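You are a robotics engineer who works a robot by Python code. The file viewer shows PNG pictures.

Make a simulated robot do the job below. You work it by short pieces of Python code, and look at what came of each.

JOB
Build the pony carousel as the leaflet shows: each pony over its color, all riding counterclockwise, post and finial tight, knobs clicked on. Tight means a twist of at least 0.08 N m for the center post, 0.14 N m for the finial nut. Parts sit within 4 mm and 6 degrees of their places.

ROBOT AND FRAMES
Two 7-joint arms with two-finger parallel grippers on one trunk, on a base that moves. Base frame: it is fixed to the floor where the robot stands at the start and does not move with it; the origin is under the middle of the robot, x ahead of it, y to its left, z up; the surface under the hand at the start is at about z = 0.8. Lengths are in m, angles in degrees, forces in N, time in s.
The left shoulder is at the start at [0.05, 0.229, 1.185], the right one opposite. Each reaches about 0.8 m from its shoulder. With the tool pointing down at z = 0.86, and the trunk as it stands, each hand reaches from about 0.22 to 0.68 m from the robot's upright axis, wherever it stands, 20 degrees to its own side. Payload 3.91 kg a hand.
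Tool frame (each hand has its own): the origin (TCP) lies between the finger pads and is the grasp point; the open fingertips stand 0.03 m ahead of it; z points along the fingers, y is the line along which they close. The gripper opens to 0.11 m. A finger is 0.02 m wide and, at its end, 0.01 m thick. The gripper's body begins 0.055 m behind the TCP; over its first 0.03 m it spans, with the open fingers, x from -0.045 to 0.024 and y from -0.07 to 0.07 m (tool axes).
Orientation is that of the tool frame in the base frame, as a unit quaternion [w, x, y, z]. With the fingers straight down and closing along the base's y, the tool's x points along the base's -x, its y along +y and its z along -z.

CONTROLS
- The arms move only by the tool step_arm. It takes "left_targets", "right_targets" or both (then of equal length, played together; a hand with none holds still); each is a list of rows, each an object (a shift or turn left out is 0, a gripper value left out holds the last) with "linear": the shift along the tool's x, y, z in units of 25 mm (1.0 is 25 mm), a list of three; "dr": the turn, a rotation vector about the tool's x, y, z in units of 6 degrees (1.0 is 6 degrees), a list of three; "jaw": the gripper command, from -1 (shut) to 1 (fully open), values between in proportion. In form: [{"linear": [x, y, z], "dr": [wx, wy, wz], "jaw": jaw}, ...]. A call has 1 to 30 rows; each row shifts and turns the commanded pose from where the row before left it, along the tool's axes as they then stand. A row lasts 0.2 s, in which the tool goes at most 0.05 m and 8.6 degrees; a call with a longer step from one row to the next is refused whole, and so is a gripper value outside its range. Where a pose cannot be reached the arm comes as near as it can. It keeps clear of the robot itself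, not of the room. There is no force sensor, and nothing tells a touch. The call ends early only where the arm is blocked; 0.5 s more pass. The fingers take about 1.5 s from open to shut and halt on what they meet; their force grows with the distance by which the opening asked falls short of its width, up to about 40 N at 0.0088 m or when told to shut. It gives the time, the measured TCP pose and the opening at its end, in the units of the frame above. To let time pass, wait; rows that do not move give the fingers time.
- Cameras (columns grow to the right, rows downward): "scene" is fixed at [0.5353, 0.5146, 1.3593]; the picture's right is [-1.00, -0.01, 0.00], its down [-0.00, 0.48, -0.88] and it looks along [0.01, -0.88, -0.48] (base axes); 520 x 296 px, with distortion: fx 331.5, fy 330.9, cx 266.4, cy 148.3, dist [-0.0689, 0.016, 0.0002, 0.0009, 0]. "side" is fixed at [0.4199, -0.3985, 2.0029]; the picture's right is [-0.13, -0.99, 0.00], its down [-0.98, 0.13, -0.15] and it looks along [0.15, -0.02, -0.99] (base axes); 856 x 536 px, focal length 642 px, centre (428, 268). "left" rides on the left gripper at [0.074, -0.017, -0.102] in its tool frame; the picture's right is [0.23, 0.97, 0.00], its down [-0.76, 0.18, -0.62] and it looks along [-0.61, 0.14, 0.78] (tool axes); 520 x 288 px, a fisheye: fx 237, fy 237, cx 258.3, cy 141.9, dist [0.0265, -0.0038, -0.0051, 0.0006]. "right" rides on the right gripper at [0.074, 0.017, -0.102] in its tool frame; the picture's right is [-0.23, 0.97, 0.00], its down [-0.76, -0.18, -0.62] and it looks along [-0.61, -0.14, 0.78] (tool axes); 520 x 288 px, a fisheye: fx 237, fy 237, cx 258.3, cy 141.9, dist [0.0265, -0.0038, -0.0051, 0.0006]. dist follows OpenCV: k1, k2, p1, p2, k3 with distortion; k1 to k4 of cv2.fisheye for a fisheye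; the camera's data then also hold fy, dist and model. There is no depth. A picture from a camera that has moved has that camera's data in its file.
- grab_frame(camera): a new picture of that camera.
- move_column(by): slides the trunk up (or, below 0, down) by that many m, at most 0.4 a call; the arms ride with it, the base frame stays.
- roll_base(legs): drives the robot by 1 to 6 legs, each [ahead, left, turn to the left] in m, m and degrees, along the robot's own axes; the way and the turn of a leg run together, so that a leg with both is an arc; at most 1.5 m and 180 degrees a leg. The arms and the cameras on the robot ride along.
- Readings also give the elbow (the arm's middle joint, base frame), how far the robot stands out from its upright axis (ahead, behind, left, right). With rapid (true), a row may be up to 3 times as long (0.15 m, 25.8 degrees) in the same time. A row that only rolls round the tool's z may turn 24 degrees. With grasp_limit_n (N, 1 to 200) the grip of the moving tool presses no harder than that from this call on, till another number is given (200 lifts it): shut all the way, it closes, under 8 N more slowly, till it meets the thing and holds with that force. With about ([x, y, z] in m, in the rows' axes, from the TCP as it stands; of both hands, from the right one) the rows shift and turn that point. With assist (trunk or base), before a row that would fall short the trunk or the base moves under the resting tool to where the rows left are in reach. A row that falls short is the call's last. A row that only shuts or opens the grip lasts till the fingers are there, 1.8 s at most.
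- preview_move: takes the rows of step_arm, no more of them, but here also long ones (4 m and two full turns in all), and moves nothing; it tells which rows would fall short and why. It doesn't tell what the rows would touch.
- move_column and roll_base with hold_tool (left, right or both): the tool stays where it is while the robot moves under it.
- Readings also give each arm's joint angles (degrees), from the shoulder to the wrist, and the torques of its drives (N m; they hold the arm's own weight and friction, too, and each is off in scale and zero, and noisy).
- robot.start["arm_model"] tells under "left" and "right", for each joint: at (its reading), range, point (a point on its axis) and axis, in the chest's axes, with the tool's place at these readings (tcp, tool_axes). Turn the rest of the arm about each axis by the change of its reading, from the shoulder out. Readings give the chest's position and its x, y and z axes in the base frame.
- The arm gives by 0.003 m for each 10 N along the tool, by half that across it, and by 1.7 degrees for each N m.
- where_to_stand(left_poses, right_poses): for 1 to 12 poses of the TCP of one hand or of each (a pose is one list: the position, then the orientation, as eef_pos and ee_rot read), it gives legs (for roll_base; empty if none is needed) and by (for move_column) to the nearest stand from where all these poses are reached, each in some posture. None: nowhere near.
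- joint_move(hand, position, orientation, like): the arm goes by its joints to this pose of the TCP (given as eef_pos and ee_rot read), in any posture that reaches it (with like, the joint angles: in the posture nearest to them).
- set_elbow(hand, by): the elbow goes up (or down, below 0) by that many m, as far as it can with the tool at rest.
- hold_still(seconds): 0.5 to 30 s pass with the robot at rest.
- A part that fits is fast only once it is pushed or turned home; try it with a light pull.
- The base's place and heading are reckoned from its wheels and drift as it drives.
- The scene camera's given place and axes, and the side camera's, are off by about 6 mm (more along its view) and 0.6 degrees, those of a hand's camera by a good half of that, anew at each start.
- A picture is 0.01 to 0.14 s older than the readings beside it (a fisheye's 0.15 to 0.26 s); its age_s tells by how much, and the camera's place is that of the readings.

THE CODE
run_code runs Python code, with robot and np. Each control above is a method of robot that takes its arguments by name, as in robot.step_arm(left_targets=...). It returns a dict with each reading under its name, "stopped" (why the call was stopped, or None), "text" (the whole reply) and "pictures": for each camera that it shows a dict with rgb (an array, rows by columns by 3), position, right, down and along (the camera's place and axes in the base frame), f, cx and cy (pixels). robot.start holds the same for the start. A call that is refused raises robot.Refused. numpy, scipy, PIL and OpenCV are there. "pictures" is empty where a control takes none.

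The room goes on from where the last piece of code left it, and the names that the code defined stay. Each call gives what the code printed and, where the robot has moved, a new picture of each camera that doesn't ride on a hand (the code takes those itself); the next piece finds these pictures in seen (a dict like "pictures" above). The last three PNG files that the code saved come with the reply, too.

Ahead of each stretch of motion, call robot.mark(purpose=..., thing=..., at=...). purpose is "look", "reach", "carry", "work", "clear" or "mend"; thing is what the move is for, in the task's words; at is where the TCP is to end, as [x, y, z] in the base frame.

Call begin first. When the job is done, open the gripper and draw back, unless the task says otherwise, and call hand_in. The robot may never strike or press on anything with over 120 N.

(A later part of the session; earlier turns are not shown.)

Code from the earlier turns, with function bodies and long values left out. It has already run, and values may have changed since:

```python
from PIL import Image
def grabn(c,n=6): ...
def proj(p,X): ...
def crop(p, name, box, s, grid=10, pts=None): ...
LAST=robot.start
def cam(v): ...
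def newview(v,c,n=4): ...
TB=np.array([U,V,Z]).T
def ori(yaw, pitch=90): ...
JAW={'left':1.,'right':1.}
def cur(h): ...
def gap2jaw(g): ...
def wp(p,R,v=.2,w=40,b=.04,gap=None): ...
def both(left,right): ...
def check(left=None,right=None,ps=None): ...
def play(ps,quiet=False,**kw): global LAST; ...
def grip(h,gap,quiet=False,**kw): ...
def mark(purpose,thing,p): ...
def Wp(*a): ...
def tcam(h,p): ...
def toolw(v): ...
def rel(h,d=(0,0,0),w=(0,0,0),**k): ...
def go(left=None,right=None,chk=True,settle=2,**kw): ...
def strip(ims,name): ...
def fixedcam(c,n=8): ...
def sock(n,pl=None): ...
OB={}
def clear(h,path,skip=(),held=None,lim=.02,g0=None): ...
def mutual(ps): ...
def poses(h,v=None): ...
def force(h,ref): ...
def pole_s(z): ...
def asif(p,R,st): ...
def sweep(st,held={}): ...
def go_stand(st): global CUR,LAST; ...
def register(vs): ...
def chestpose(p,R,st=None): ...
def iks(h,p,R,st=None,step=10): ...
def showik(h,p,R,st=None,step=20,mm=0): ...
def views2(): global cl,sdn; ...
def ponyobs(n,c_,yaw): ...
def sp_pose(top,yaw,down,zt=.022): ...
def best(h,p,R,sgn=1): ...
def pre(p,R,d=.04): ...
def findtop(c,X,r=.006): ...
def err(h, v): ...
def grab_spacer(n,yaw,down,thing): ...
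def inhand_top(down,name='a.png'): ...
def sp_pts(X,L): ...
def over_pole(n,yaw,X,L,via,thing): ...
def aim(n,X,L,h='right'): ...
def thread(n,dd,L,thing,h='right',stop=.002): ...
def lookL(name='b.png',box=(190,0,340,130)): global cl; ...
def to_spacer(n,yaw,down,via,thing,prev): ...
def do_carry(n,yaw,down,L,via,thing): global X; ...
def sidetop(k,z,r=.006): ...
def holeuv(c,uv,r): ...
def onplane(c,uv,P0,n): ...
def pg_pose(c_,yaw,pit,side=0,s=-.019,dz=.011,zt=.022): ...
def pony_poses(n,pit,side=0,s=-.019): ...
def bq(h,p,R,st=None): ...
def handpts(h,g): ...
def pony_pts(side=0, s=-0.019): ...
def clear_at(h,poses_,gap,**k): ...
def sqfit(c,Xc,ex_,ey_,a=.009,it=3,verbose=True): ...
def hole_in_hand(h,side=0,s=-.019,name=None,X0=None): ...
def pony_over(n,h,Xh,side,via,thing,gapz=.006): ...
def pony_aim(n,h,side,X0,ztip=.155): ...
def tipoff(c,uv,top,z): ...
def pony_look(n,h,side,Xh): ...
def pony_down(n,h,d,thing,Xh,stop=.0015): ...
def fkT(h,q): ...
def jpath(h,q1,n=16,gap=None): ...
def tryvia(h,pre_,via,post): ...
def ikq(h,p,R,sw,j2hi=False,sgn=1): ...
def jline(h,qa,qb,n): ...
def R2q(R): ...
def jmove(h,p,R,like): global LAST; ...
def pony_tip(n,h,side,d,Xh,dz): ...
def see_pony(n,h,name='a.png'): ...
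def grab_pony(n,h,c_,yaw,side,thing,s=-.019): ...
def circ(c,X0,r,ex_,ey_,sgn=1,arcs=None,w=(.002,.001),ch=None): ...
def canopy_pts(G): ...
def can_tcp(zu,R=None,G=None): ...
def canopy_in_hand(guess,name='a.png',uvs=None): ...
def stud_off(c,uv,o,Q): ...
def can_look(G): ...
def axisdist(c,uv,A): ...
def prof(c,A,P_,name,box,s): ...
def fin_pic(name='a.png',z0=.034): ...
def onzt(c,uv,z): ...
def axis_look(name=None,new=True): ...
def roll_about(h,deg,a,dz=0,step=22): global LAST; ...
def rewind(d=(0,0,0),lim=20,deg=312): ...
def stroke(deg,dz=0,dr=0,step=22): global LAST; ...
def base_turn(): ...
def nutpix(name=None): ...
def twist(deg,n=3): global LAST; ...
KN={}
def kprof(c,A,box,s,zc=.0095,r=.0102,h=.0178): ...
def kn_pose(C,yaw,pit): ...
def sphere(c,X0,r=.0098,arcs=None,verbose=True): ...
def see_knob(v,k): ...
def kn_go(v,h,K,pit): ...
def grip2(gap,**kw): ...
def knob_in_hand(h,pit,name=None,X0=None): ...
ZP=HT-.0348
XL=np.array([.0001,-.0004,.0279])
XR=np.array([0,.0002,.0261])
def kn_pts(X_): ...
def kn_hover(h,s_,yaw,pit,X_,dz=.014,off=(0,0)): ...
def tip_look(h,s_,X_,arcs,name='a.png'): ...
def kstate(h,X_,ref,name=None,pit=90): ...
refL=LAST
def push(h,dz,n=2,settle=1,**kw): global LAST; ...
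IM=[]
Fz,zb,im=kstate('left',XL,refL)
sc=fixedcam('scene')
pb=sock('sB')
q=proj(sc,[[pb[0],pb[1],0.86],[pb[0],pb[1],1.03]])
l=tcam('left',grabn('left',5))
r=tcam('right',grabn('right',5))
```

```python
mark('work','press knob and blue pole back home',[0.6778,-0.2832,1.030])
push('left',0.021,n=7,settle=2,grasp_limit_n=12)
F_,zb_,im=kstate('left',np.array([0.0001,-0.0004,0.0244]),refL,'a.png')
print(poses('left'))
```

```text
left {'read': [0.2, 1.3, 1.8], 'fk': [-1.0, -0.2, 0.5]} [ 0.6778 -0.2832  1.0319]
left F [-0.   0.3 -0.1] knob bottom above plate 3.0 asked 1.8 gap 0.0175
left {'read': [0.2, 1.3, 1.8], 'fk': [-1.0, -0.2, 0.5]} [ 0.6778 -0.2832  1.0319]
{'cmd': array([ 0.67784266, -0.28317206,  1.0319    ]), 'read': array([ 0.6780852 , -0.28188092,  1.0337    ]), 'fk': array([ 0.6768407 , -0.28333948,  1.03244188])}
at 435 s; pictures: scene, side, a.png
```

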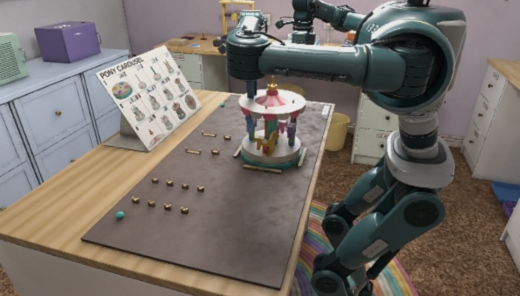

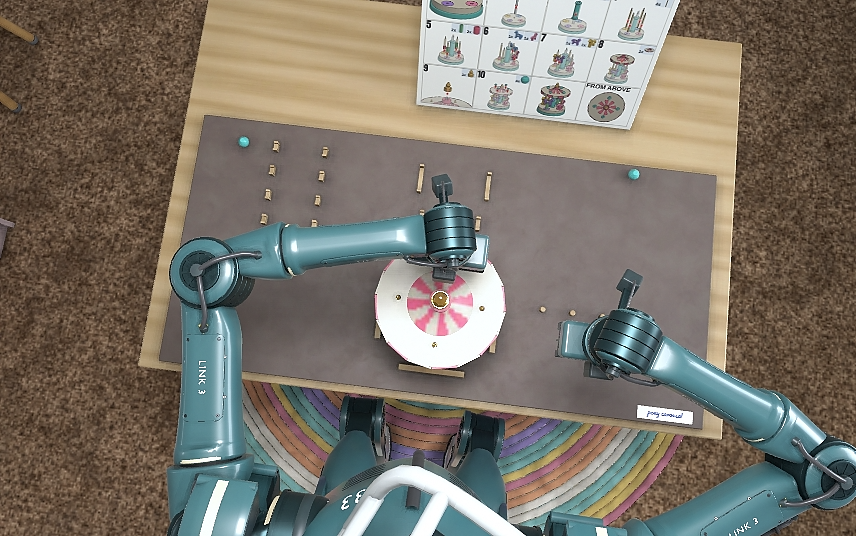

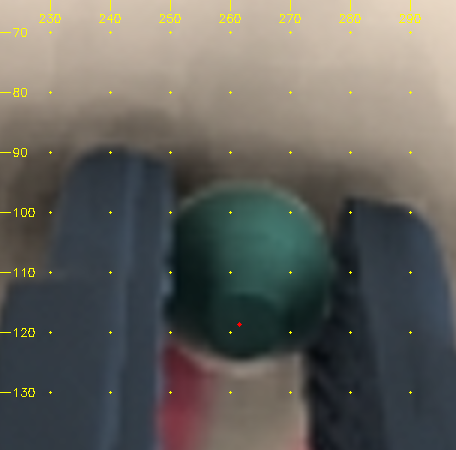

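```python
push('left',0.006,n=3,settle=2,grasp_limit_n=30)
F_,zb_,im=kstate('left',np.array([0.0001,-0.0004,0.0244]),refL,'a.png')
print(poses('left'))
r=tcam('right',grabn('right',5)); crop(r,'b.png',(0,0,130,130),7,10)
sc=fixedcam('scene'); crop(sc,'c.png',(220,70,310,170),9,10)
```

```text
left {'read': [-1.4, -0.7, 4.7], 'fk': [-0.5, -1.3, 3.7]} [ 0.6778 -0.2832  1.0259]
left F [-0.3  0.7  6. ] knob bottom above plate -0.0 asked -4.2 gap 0.0169
left {'read': [-1.4, -0.7, 4.7], 'fk': [-0.5, -1.3, 3.7]} [ 0.6778 -0.2832  1.0259]
{'cmd': array([ 0.67784266, -0.28317206,  1.0259    ]), 'read': array([ 0.67643187, -0.28386245,  1.0306    ]), 'fk': array([ 0.67733728, -0.28449798,  1.02958883])}
at 437 s; pictures: scene, side, a.png, b.png, c.png
```

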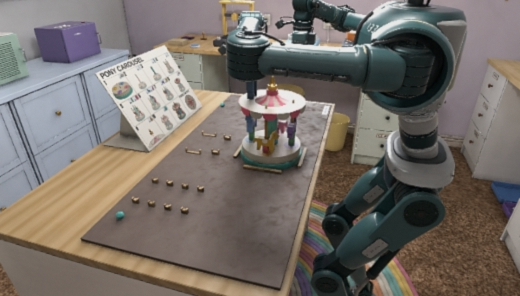

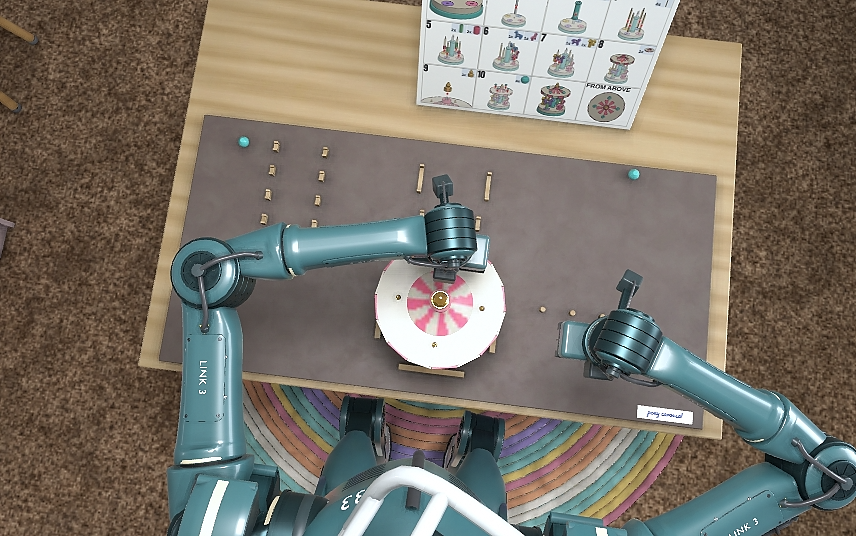

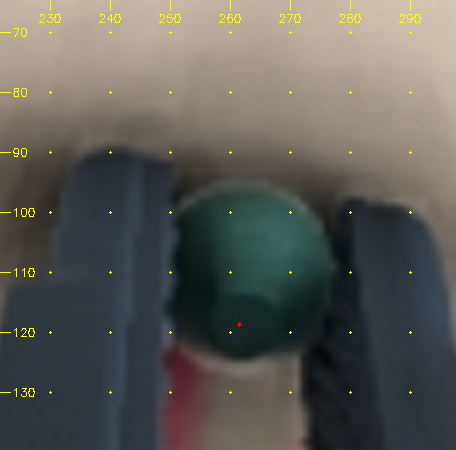

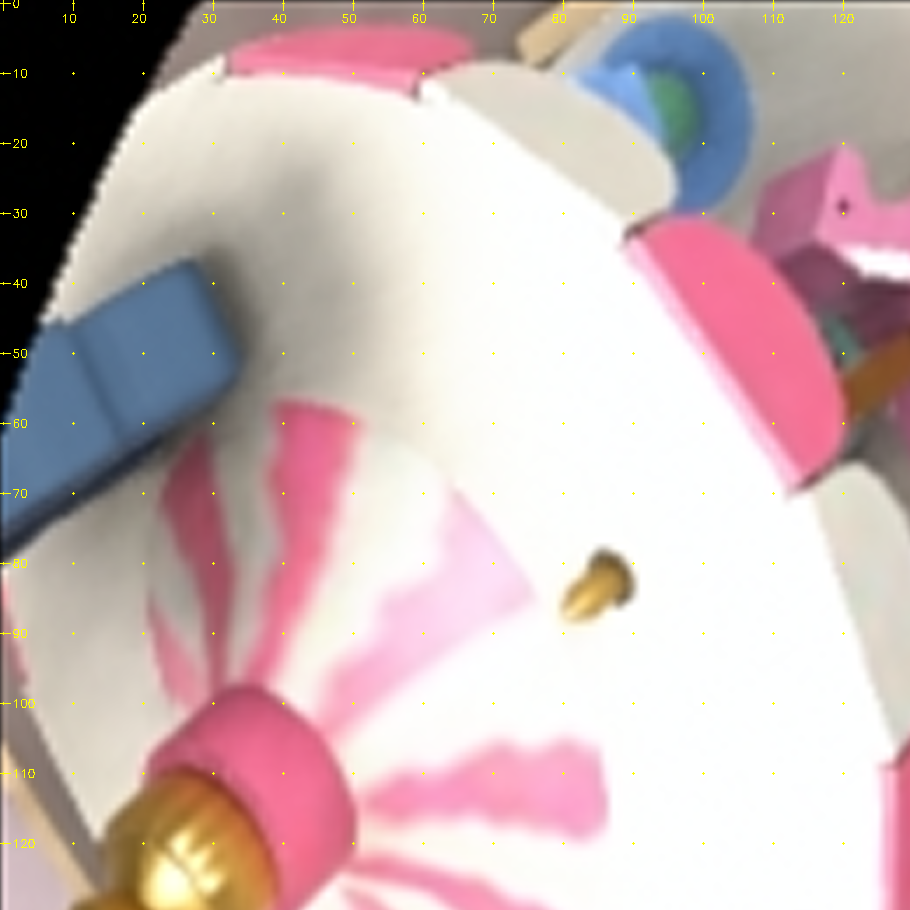

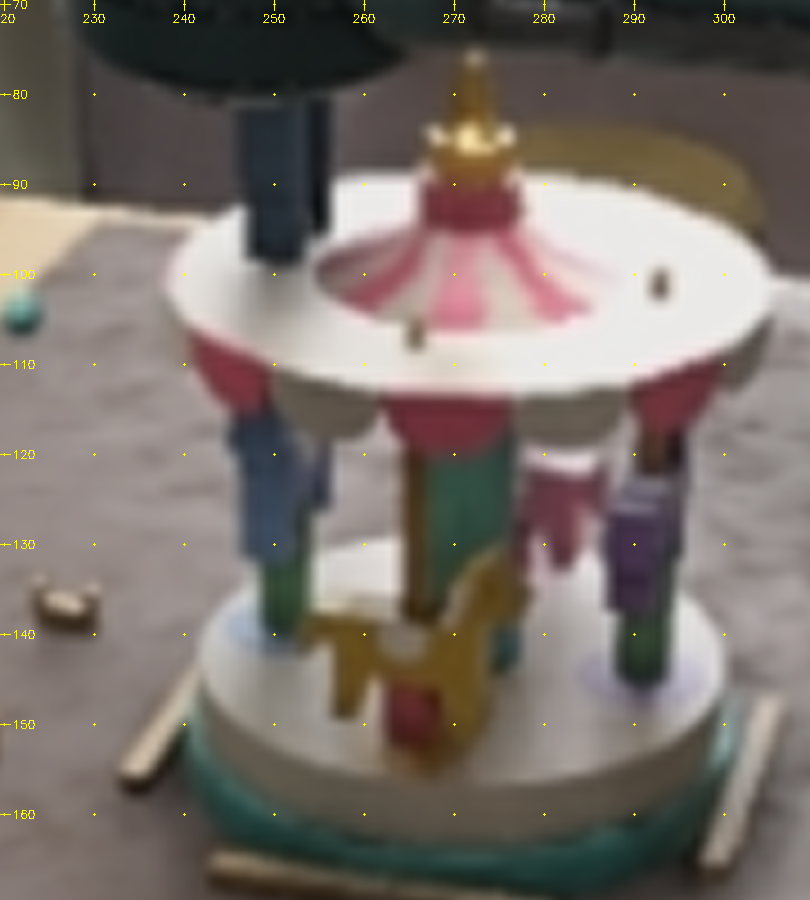

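```python
OB['kB']=(*sock('sB')[:2],0.0098,ZP,ZP+.019)
g1=kn_pose(KN['k1'],16,65)
pL,RL=cur('left')
Lw=[wp([pL[0],pL[1],1.075],RL,v=.15,b=.02,gap=.04),wp([0.80,-0.10,1.06],ori(6,80),v=.3,b=.08),wp(pre(*g1,.055)+[0,-0.02,0.06],g1[1],v=.3,b=.04),wp(pre(*g1,.055),g1[1],v=.15)]
hR=kn_hover('right','sP',-0.8,90,XR,dz=.012)
print(hR[0])
Rw=[wp([hR[0][0]-.005,-0.40,1.07],hR[1],v=.08,b=.04),wp(hR[0]+[0,0,0.018],hR[1],v=.12,b=.015),wp(hR[0],hR[1],v=.05)]
ps=both(Lw,Rw); check(ps=ps); clear('left',ps['left']); clear('right',ps['right'],held=kn_pts(XR)); mutual(ps)
```

```text
[ 0.54685455 -0.28032652  1.0536    ]
15 rows: every row is in reach
left clearances: {'finger-polesB': (14, 0), 'finger-can2': (0, 0), 'finger-kB': (9, 0), 'body-fin3': (16, 0)}
right clearances: {'held-polesP': (10, 14), 'finger-polesP': (15, 14)}
hands apart 105 at row 1
at 437 s; pictures: scene, side
```

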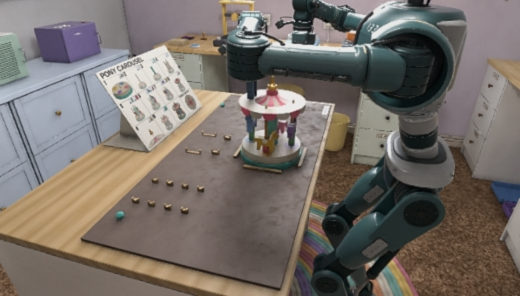

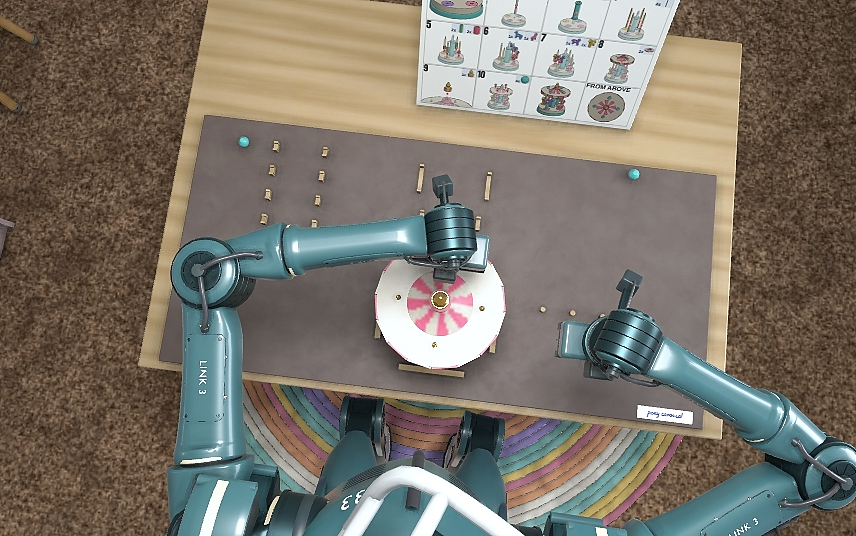

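```python
clear_at('right',[hR,(hR[0]-[0,0,.03],hR[1])],.018,skip=('polesP','can2'))
mark('clear','knob on the blue pole',[pL[0],pL[1],1.075])
p_=pL+[0,0,.0045]
play({'left':[(p_,RL,JAW['left']),(p_,RL,gap2jaw(.04))]})
print(LAST['left_finger_gap'])
if LAST['left_finger_gap']>.025:
    mark('carry','knob to the purple pole (left hand reaches for the next knob)',hR[0])
    go(Lw,Rw)
    newview('k1a','left',4); K1=see_knob('k1a','k1'); poses('left','k1a')
    crop(cam('k1a'),'b.png',(150,20,370,200),4,20)
    H_,K_,c=tip_look('right','sP',XR,np.r_[np.linspace(100,150,12),np.linspace(210,260,12)])
```

```text
right clearances: {}
left at [ 0.6766 -0.2813  1.0322] err mm [-1.2  1.8  1.8] deg [-0.11 -0.01  0.02] gap 0.0399 
   q [92.4, 14.4, -86.8, 90.8, -87.6, 93.7, 76.9] tq [13.25, 0.59, 6.79, -0.51, 0.0, -0.12, 0.05] elbow [0.59 0.01 1.2 ]
t 437.4 chest z 1.1868 stopped None
0.0399
15 rows: every row is in reach
Traceback (most recent call last):
  File "code178", line 8, in <module>
    go(Lw,Rw)
    ~~^^^^^^^
  File "code26", line 53, in go
    return play({h:p+[p[-1]]*settle for h,p in ps.items()},**kw)
  File "code14", line 85, in play
    LAST=robot.step_arm(**{h+'_targets':rows(h,p[a:b]) for h,p in ps.items()},**kw)
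Refused: row 5 steps farther than a row can; nothing moved
at 437 s; pictures: scene, side
```

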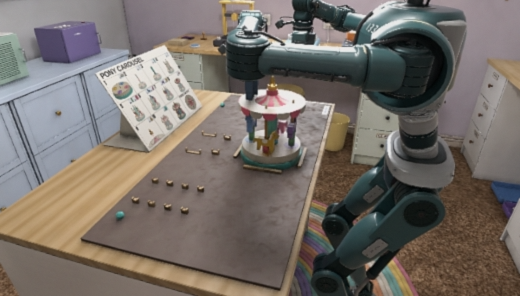

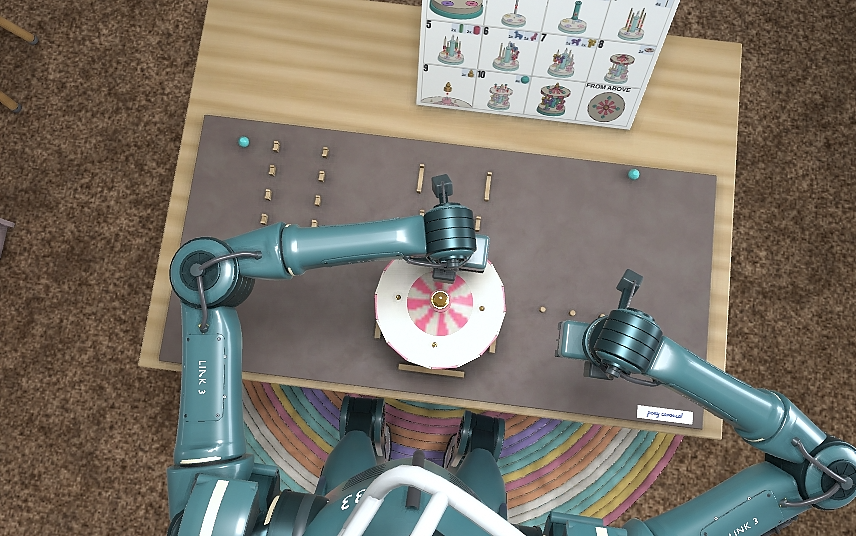

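```python
for w_ in Lw: w_['v']=min(w_['v'],.23)
ps=both(Lw,Rw); clear('left',ps['left']); mutual(ps)
mark('carry','knob to the purple pole (left hand reaches for the next knob)',hR[0])
go(Lw,Rw)
newview('k1a','left',4); K1=see_knob('k1a','k1'); poses('left','k1a')
crop(cam('k1a'),'b.png',(150,20,370,200),4,20)
H_,K_,c=tip_look('right','sP',XR,np.r_[np.linspace(100,150,12),np.linspace(210,260,12)])
```

```text
left clearances: {'finger-polesB': (14, 0), 'finger-can2': (5, 0), 'finger-kB': (9, 0), 'body-fin3': (20, 0)}
hands apart 106 at row 1
16 rows: every row is in reach
left at [0.863  0.1182 0.8928] err mm [-0.7 -0.8  1.7] deg [-0.08  0.02  0.01] gap 0.0399 
   q [76.7, 48.8, -91.3, 65.7, -110.1, 56.4, 41.5] tq [13.34, 2.16, 6.0, 0.15, -0.25, -0.37, 0.07] elbow [0.51 0.17 1.14]
right at [ 0.5458 -0.2797  1.0535] err mm [-1.   0.6 -0.1] deg [ 0.01 -0.11 -0.32] gap 0.0181 
   q [93.3, 16.3, -82.4, 117.2, -83.4, 96.0, 101.3] tq [12.2, 0.99, 7.4, -0.17, 0.01, 0.0, -0.02] elbow [ 0.58 -0.58  1.21]
t 441.1 chest z 1.1892 stopped None
uv [257.14  77.36] r at that distance 9.87 cost 12.8
k1 [0.894  0.1297 0.816 ] moved [-0.2  1.9  0. ]
left {'read': [-0.7, -0.8, 1.7], 'fk': [-1.3, 0.7, 1.6], 'cam': [-0.4, -1.2, 1.7]} [0.8637 0.119  0.8911]
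right {'read': [-1.0, 0.6, -0.1], 'fk': [-2.4, 1.2, 0.0], 'cam': [-0.5, -1.3, -0.4]} [ 0.5469 -0.2803  1.0536]
cone [-0.3 -0.2] dz 0.2 cost 10.0
hole minus nominal [-0.21  0.  ] r 4.44 | hole minus knob [ 0.33 -0.27] nominal minus knob [ 0.55 -0.27] knob bottom above plate 21.8
at 441 s; pictures: scene, side, b.png, a.png
```

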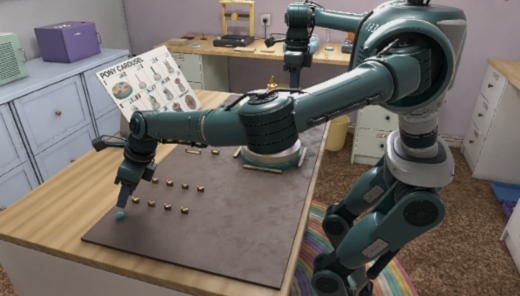

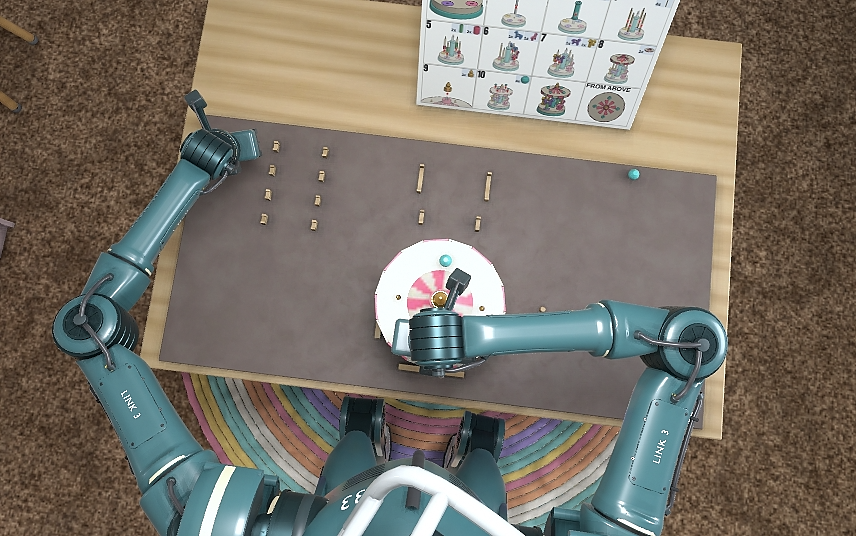

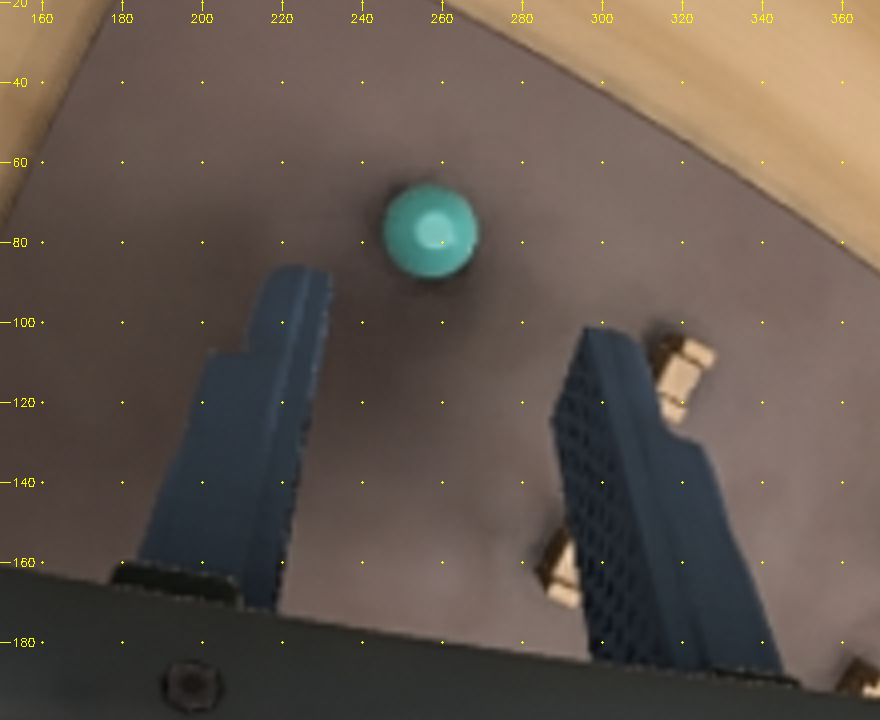

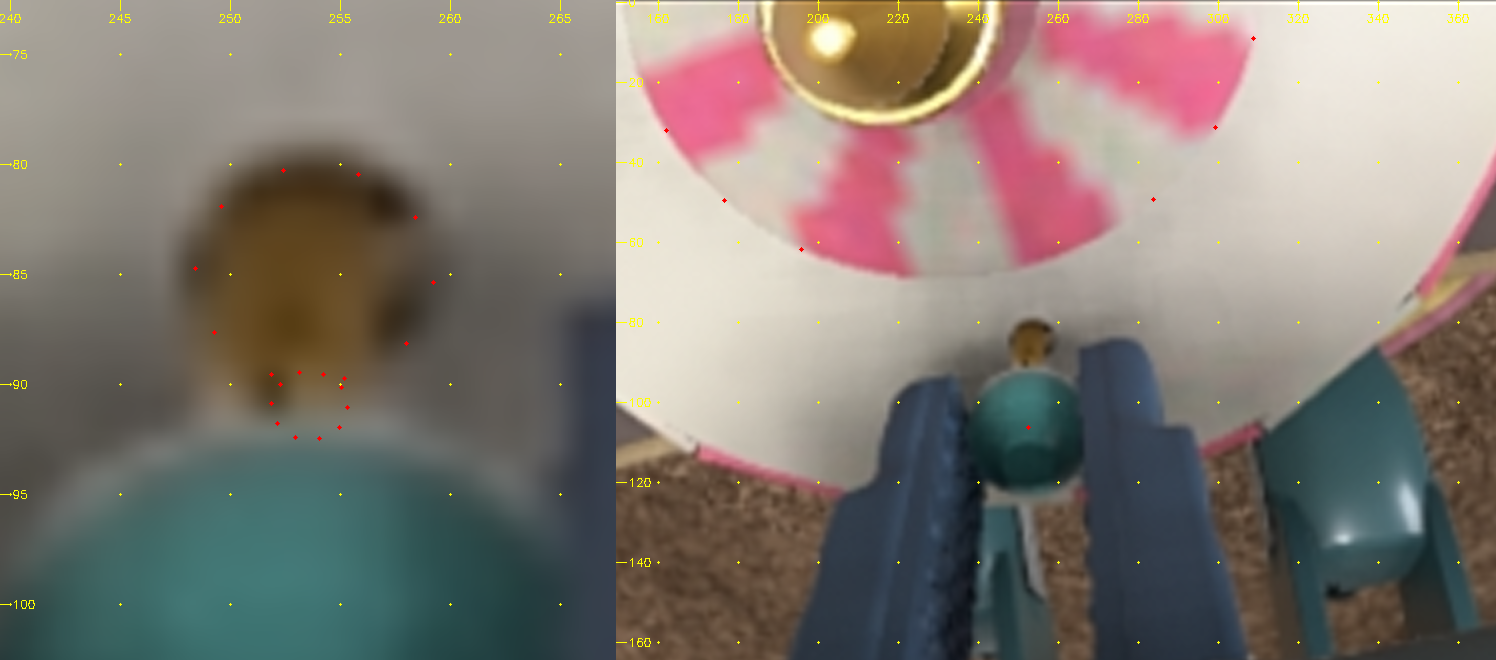

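```python
refR=dict(LAST)
Lw=kn_go('k1a','left',K1,65)
Rw=[rel('right',(0.0003,0.0003,-0.008),v=.04,b=.004),rel('right',(0.0003,0.0003,-0.020),v=.025)]
mark('carry','knob onto the purple pole (left hand reaches round the next knob)',Rw[-1]['p'])
go(Lw,Rw)
F_,zb_,im=kstate('right',XR,refR)
newview('k1b','left',4); poses('left','k1b'); P_,R_=toolw('k1b'); K1b=see_knob('k1b','k1'); print('knob in tool',(R_.T@(TB@K1b-P_)*1e3).round(1))
strip([im,crop(cam('k1b'),None,(222,65,298,140),6,10)],'a.png')
```

```text
6 rows: every row is in reach
left at [0.8854 0.1276 0.8416] err mm [-0.7 -0.2  0.3] deg [-0.12  0.15  0.01] gap 0.0399 
   q [71.5, 40.8, -90.3, 49.7, -106.9, 49.9, 33.6] tq [14.34, 2.7, 4.8, 0.09, -0.29, -0.45, 0.1] elbow [0.52 0.14 1.11]
right at [ 0.5454 -0.2797  1.0343] err mm [-1.7  0.3  0.7] deg [ 0.03 -0.23 -0.21] gap 0.0181 
   q [91.5, 16.3, -84.5, 117.6, -86.2, 94.5, 101.4] tq [12.46, 0.79, 7.48, -0.11, 0.07, -0.01, 0.01] elbow [ 0.58 -0.57  1.2 ]
t 442.8 chest z 1.1892 stopped None
right {'read': [-1.7, 0.3, 0.7], 'fk': [-2.3, 1.7, 0.8]} [ 0.5472 -0.28    1.0336]
right F [ 0.3 -0.  -0.6] knob bottom above plate 2.6 asked 1.8 gap 0.0181
left {'read': [-0.7, -0.2, 0.3], 'fk': [-1.9, -0.1, 0.6], 'cam': [-0.3, -0.6, 0.9]} [0.8861 0.1278 0.8413]
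uv [261.24 111.14] r at that distance 10.01 cost 14.5
k1 [0.8951 0.1301 0.816 ] moved [0.9 2.3 0. ]
knob in tool [-1.8  0.1 27.6]
at 443 s; pictures: scene, side, a.png
```

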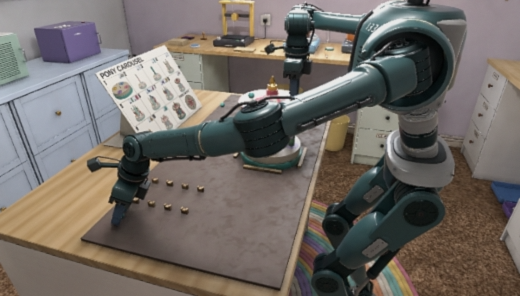

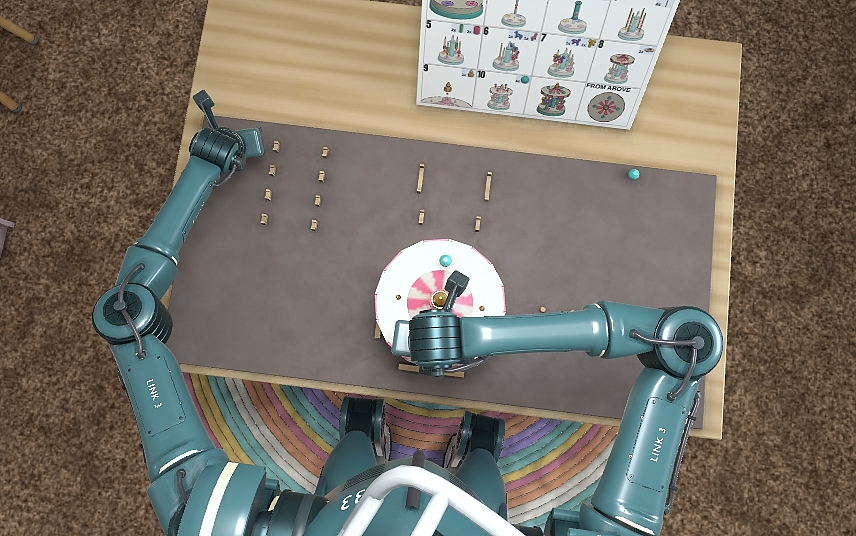

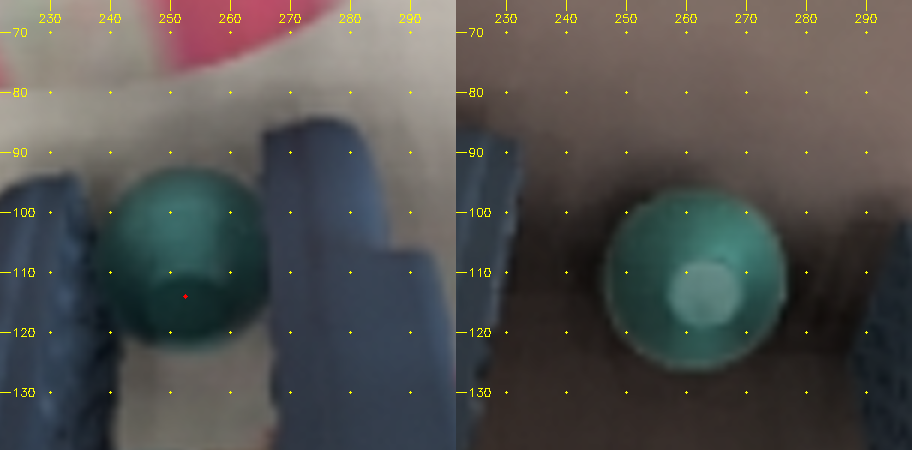

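```python
mark('reach','knob',cur('left')[0])
grip('left',0,grasp_limit_n=30)
XL,imL=knob_in_hand('left',65,X0=np.array([-.0018,0,.0276]))
mark('work','press knob onto the purple pole',cur('right')[0]-[0,0,.012])
push('right',0.012,n=5,settle=2,grasp_limit_n=40)
F_,zb_,im=kstate('right',XR,refR)
Image.fromarray(imL).save('b.png'); Image.fromarray(im).save('a.png')
```

```text
left at [0.8854 0.1277 0.8417] err mm [-0.7 -0.1  0.4] deg [-0.08  0.02  0.01] gap 0.0172 
   q [71.5, 40.9, -90.3, 49.7, -106.9, 49.9, 33.6] tq [14.06, 2.24, 5.06, -0.19, -0.17, -0.45, 0.01] elbow [0.52 0.14 1.11]
t 444.2 chest z 1.1892 stopped None
uv [260.96 111.14] r at that distance 10.01 cost 25.8
left knob in hand [-1.87 -0.08 27.57] by size [-0.2 -0.5 24.8]
right {'read': [0.1, 1.1, 7.9], 'fk': [-0.6, 1.5, 8.2]} [ 0.5472 -0.28    1.0216]
right F [ 0.4 -4.8 24.5] knob bottom above plate -2.1 asked -10.2 gap 0.018
at 446 s; pictures: scene, side, b.png, a.png
```

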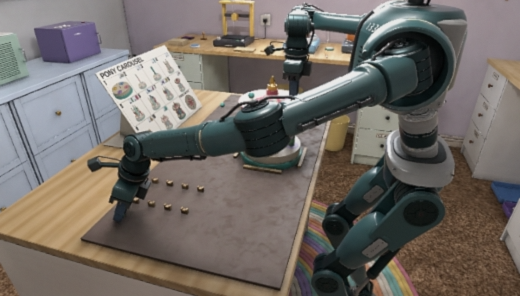

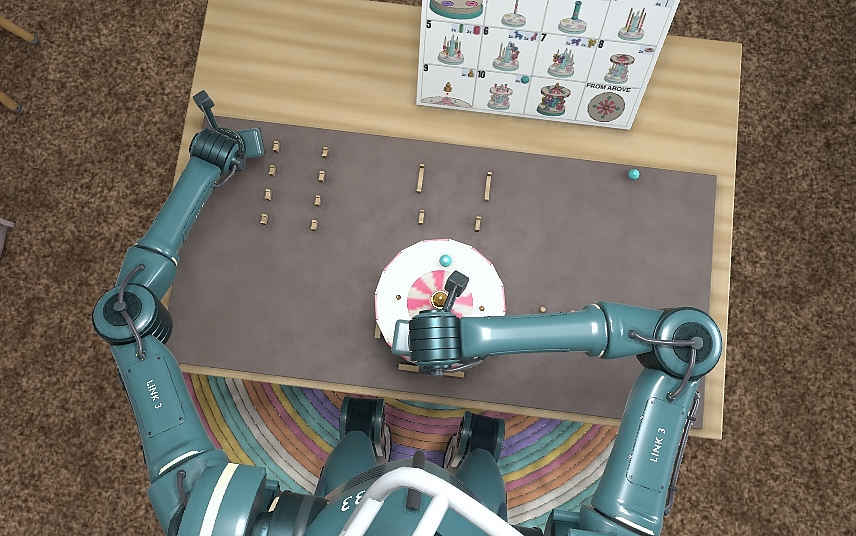

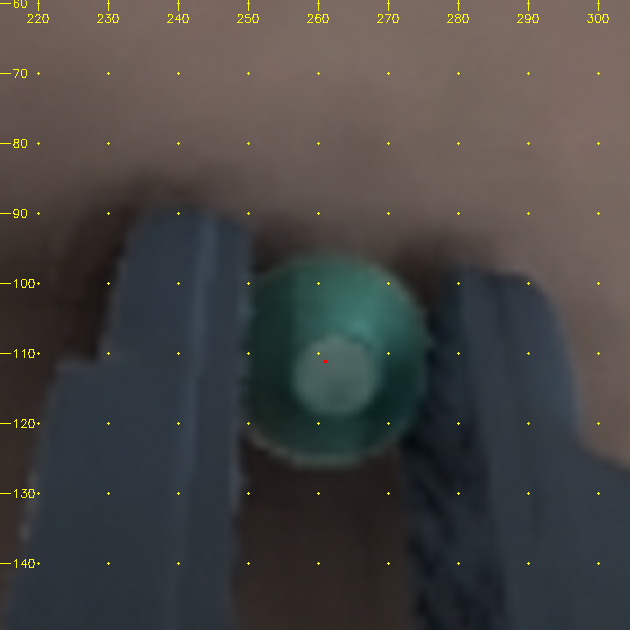

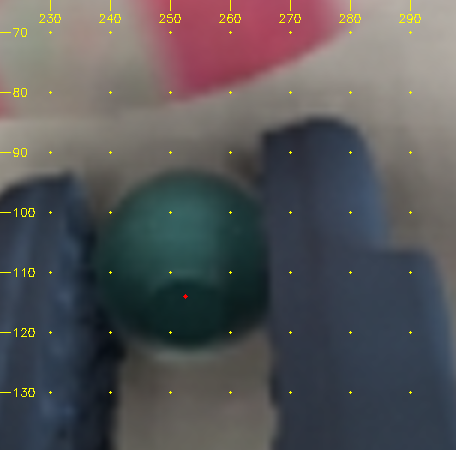

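```python
mark('work','check the knob on the purple pole with a light pull',cur('right')[0]+[0,0,.023])
push('right',-0.023,n=5,settle=2)
F_,zb_,im=kstate('right',XR,refR)
c=tcam('right',grabn('right',5)); i2=crop(c,None,(237,75,269,107),14,5)
sc=fixedcam('scene'); i3=crop(sc,None,(277,80,309,112),14,5)
strip([i2,i3],'a.png')
```

```text
right {'read': [-0.1, 0.3, 0.4], 'fk': [0.1, -0.0, -0.3]} [ 0.5472 -0.28    1.0446]
right F [-1.  -3.5 -4.3] knob bottom above plate 12.9 asked 12.8 gap 0.018
at 447 s; pictures: scene, side, a.png
```

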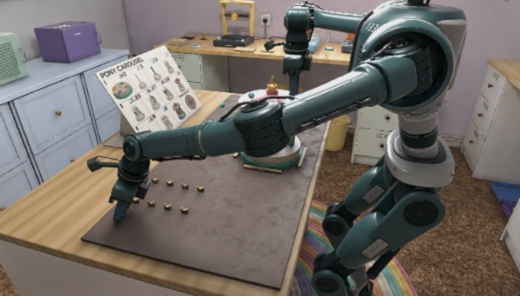

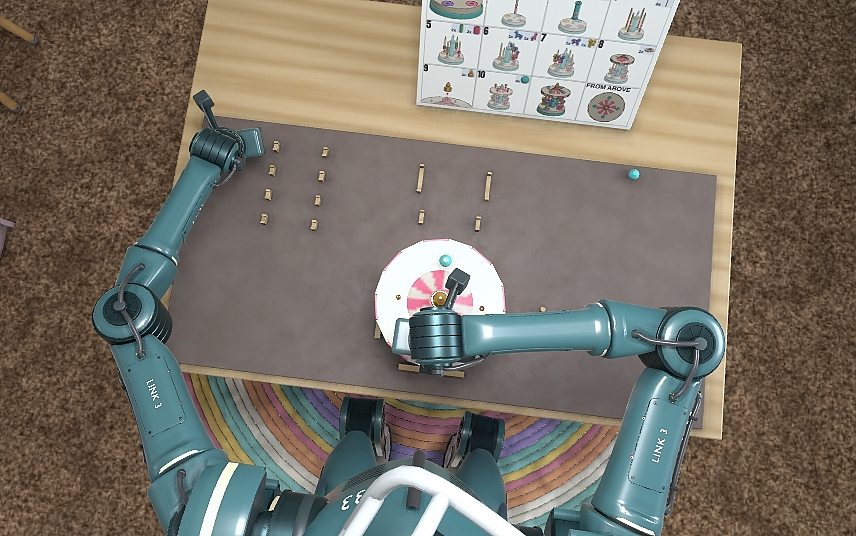

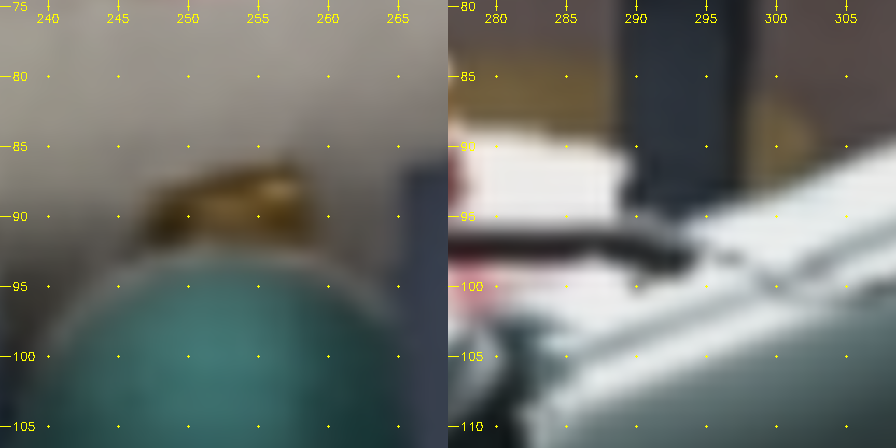

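```python
mark('work','press knob and purple pole back home',cur('right')[0]-[0,0,.016])
push('right',0.0165,n=5,settle=2)
F_,zb_,im=kstate('right',XR,refR,'a.png')
OB['kP']=(*sock('sP')[:2],0.0098,ZP,ZP+.019); OB.pop('k1',None)
g4=kn_pose(KN['k4'],-10,65)
pR,RR=cur('right'); pL,RL=cur('left')
hL=kn_hover('left','sY',-90.8,65,XL,dz=.012); print(hL[0])
Lw=[wp(pL+[-0.005,0,.06],RL,v=.15,b=.04),wp([0.74,-0.02,1.05],ori(-45,65),v=.23,b=.08),wp(hL[0]+[0,0.015,.025],hL[1],v=.2,b=.02),wp(hL[0],hL[1],v=.06)]
Rw=[wp([pR[0],pR[1],1.075],RR,v=.15,b=.02,gap=.04),wp([0.59,-0.43,1.07],ori(-3,86),v=.23,b=.06),wp(pre(*g4,.055)+[-0.03,0.01,0.06],g4[1],v=.23,b=.04),wp(pre(*g4,.055),g4[1],v=.15)]
ps=both(Lw,Rw); check(ps=ps); clear('left',ps['left'],held=kn_pts(XL)); clear('right',ps['right']); mutual(ps)
clear_at('left',[hL,(hL[0]-[0,0,.022],hL[1])],.018,skip=('polesY',))
```

```text
right {'read': [0.2, 1.2, 2.6], 'fk': [0.4, 1.3, 2.1]} [ 0.5472 -0.28    1.0281]
right F [-0.2 -3.1  3.6] knob bottom above plate -1.3 asked -3.7 gap 0.018
[ 0.61363051 -0.20559186  1.05327481]
20 rows: every row is in reach
left clearances: {'finger-mat': (5, 0), 'held-mat': (-2, 0), 'held-polesY': (7, 19), 'finger-polesY': (13, 19), 'held-can2': (18, 19)}
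right clearances: {'finger-polesP': (14, 0), 'finger-can2': (2, 0), 'finger-kP': (10, 0)}
hands apart 350 at row 2
left clearances: {'finger-can2': (2, 7)}
at 449 s; pictures: scene, side, a.png
```

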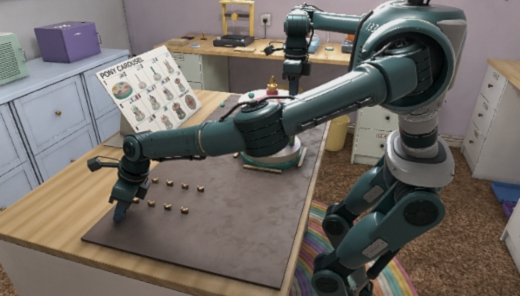

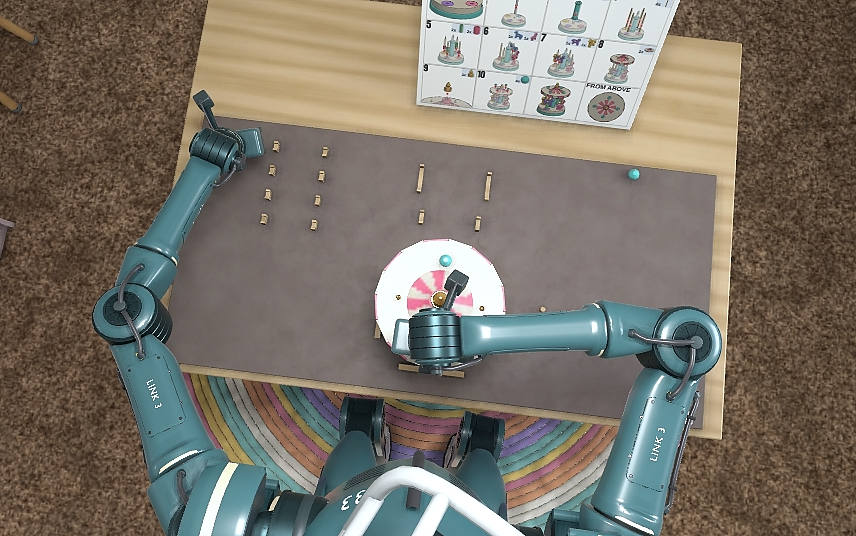

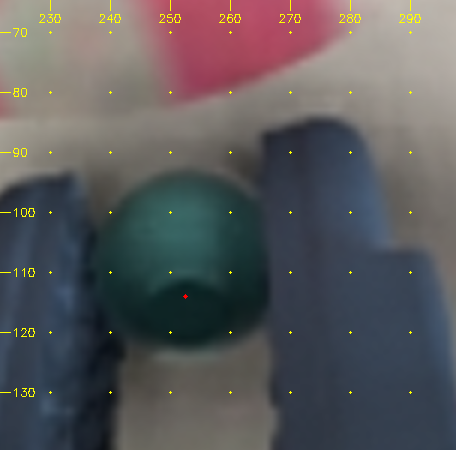

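```python
mark('clear','knob on the purple pole',[pR[0],pR[1],1.075])
p_=pR+[0,0,.003]
play({'right':[(p_,RR,JAW['right']),(p_,RR,gap2jaw(.04))]},quiet=True)
print(LAST['right_finger_gap'])
if LAST['right_finger_gap']>.025:
    mark('carry','knob to the yellow pole (right hand reaches for the last knob)',hL[0])
    go(Lw,Rw)
    newview('k4a','right',4); K4=see_knob('k4a','k4'); poses('right','k4a')
    crop(cam('k4a'),'b.png',(150,20,370,200),4,20)
    H_,K_,c=tip_look('left','sY',XL,np.r_[np.linspace(5,60,12),np.linspace(120,175,12)])
```

```text
0.0396
20 rows: every row is in reach
left at [ 0.6123 -0.2039  1.0554] err mm [-1.4  1.7  2.1] deg [-0.12  0.02  0.19] gap 0.0172 
   q [89.8, 46.3, -82.4, 120.5, -79.7, 72.2, -15.7] tq [10.1, 0.52, 6.51, -0.29, 0.1, -0.53, 0.03] elbow [0.52 0.16 1.19]
right at [ 0.8887 -0.6122  0.8911] err mm [-0.4  2.3 -0. ] deg [ 0.19  0.18 -0.29] gap 0.0396 
   q [74.7, 36.8, -85.6, 57.1, -111.9, 58.2, 35.1] tq [16.54, 1.6, 6.44, 0.56, -0.12, -0.44, 0.03] elbow [ 0.53 -0.67  1.12]
t 453.9 chest z 1.1894 stopped None
uv [255.63  72.97] r at that distance 9.9 cost 9.5
k4 [ 0.9214 -0.6197  0.816 ] moved [1.  0.3 0. ]
right {'read': [-0.4, 2.3, -0.0], 'fk': [-0.0, 1.4, 0.7], 'cam': [-1.5, 1.4, -0.1]} [ 0.8891 -0.6145  0.8911]
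left {'read': [-1.4, 1.7, 2.1], 'fk': [-0.6, 1.9, 1.2], 'cam': [-2.5, 1.5, 1.2]} [ 0.6136 -0.2056  1.0533]
cone [-0.1  1.2] dz -1.2 cost 11.0
hole minus nominal [1.12 0.35] r 4.13 | hole minus knob [ 2.66 -0.07] nominal minus knob [ 1.54 -0.41] knob bottom above plate 22.5
at 454 s; pictures: scene, side, b.png, a.png
```

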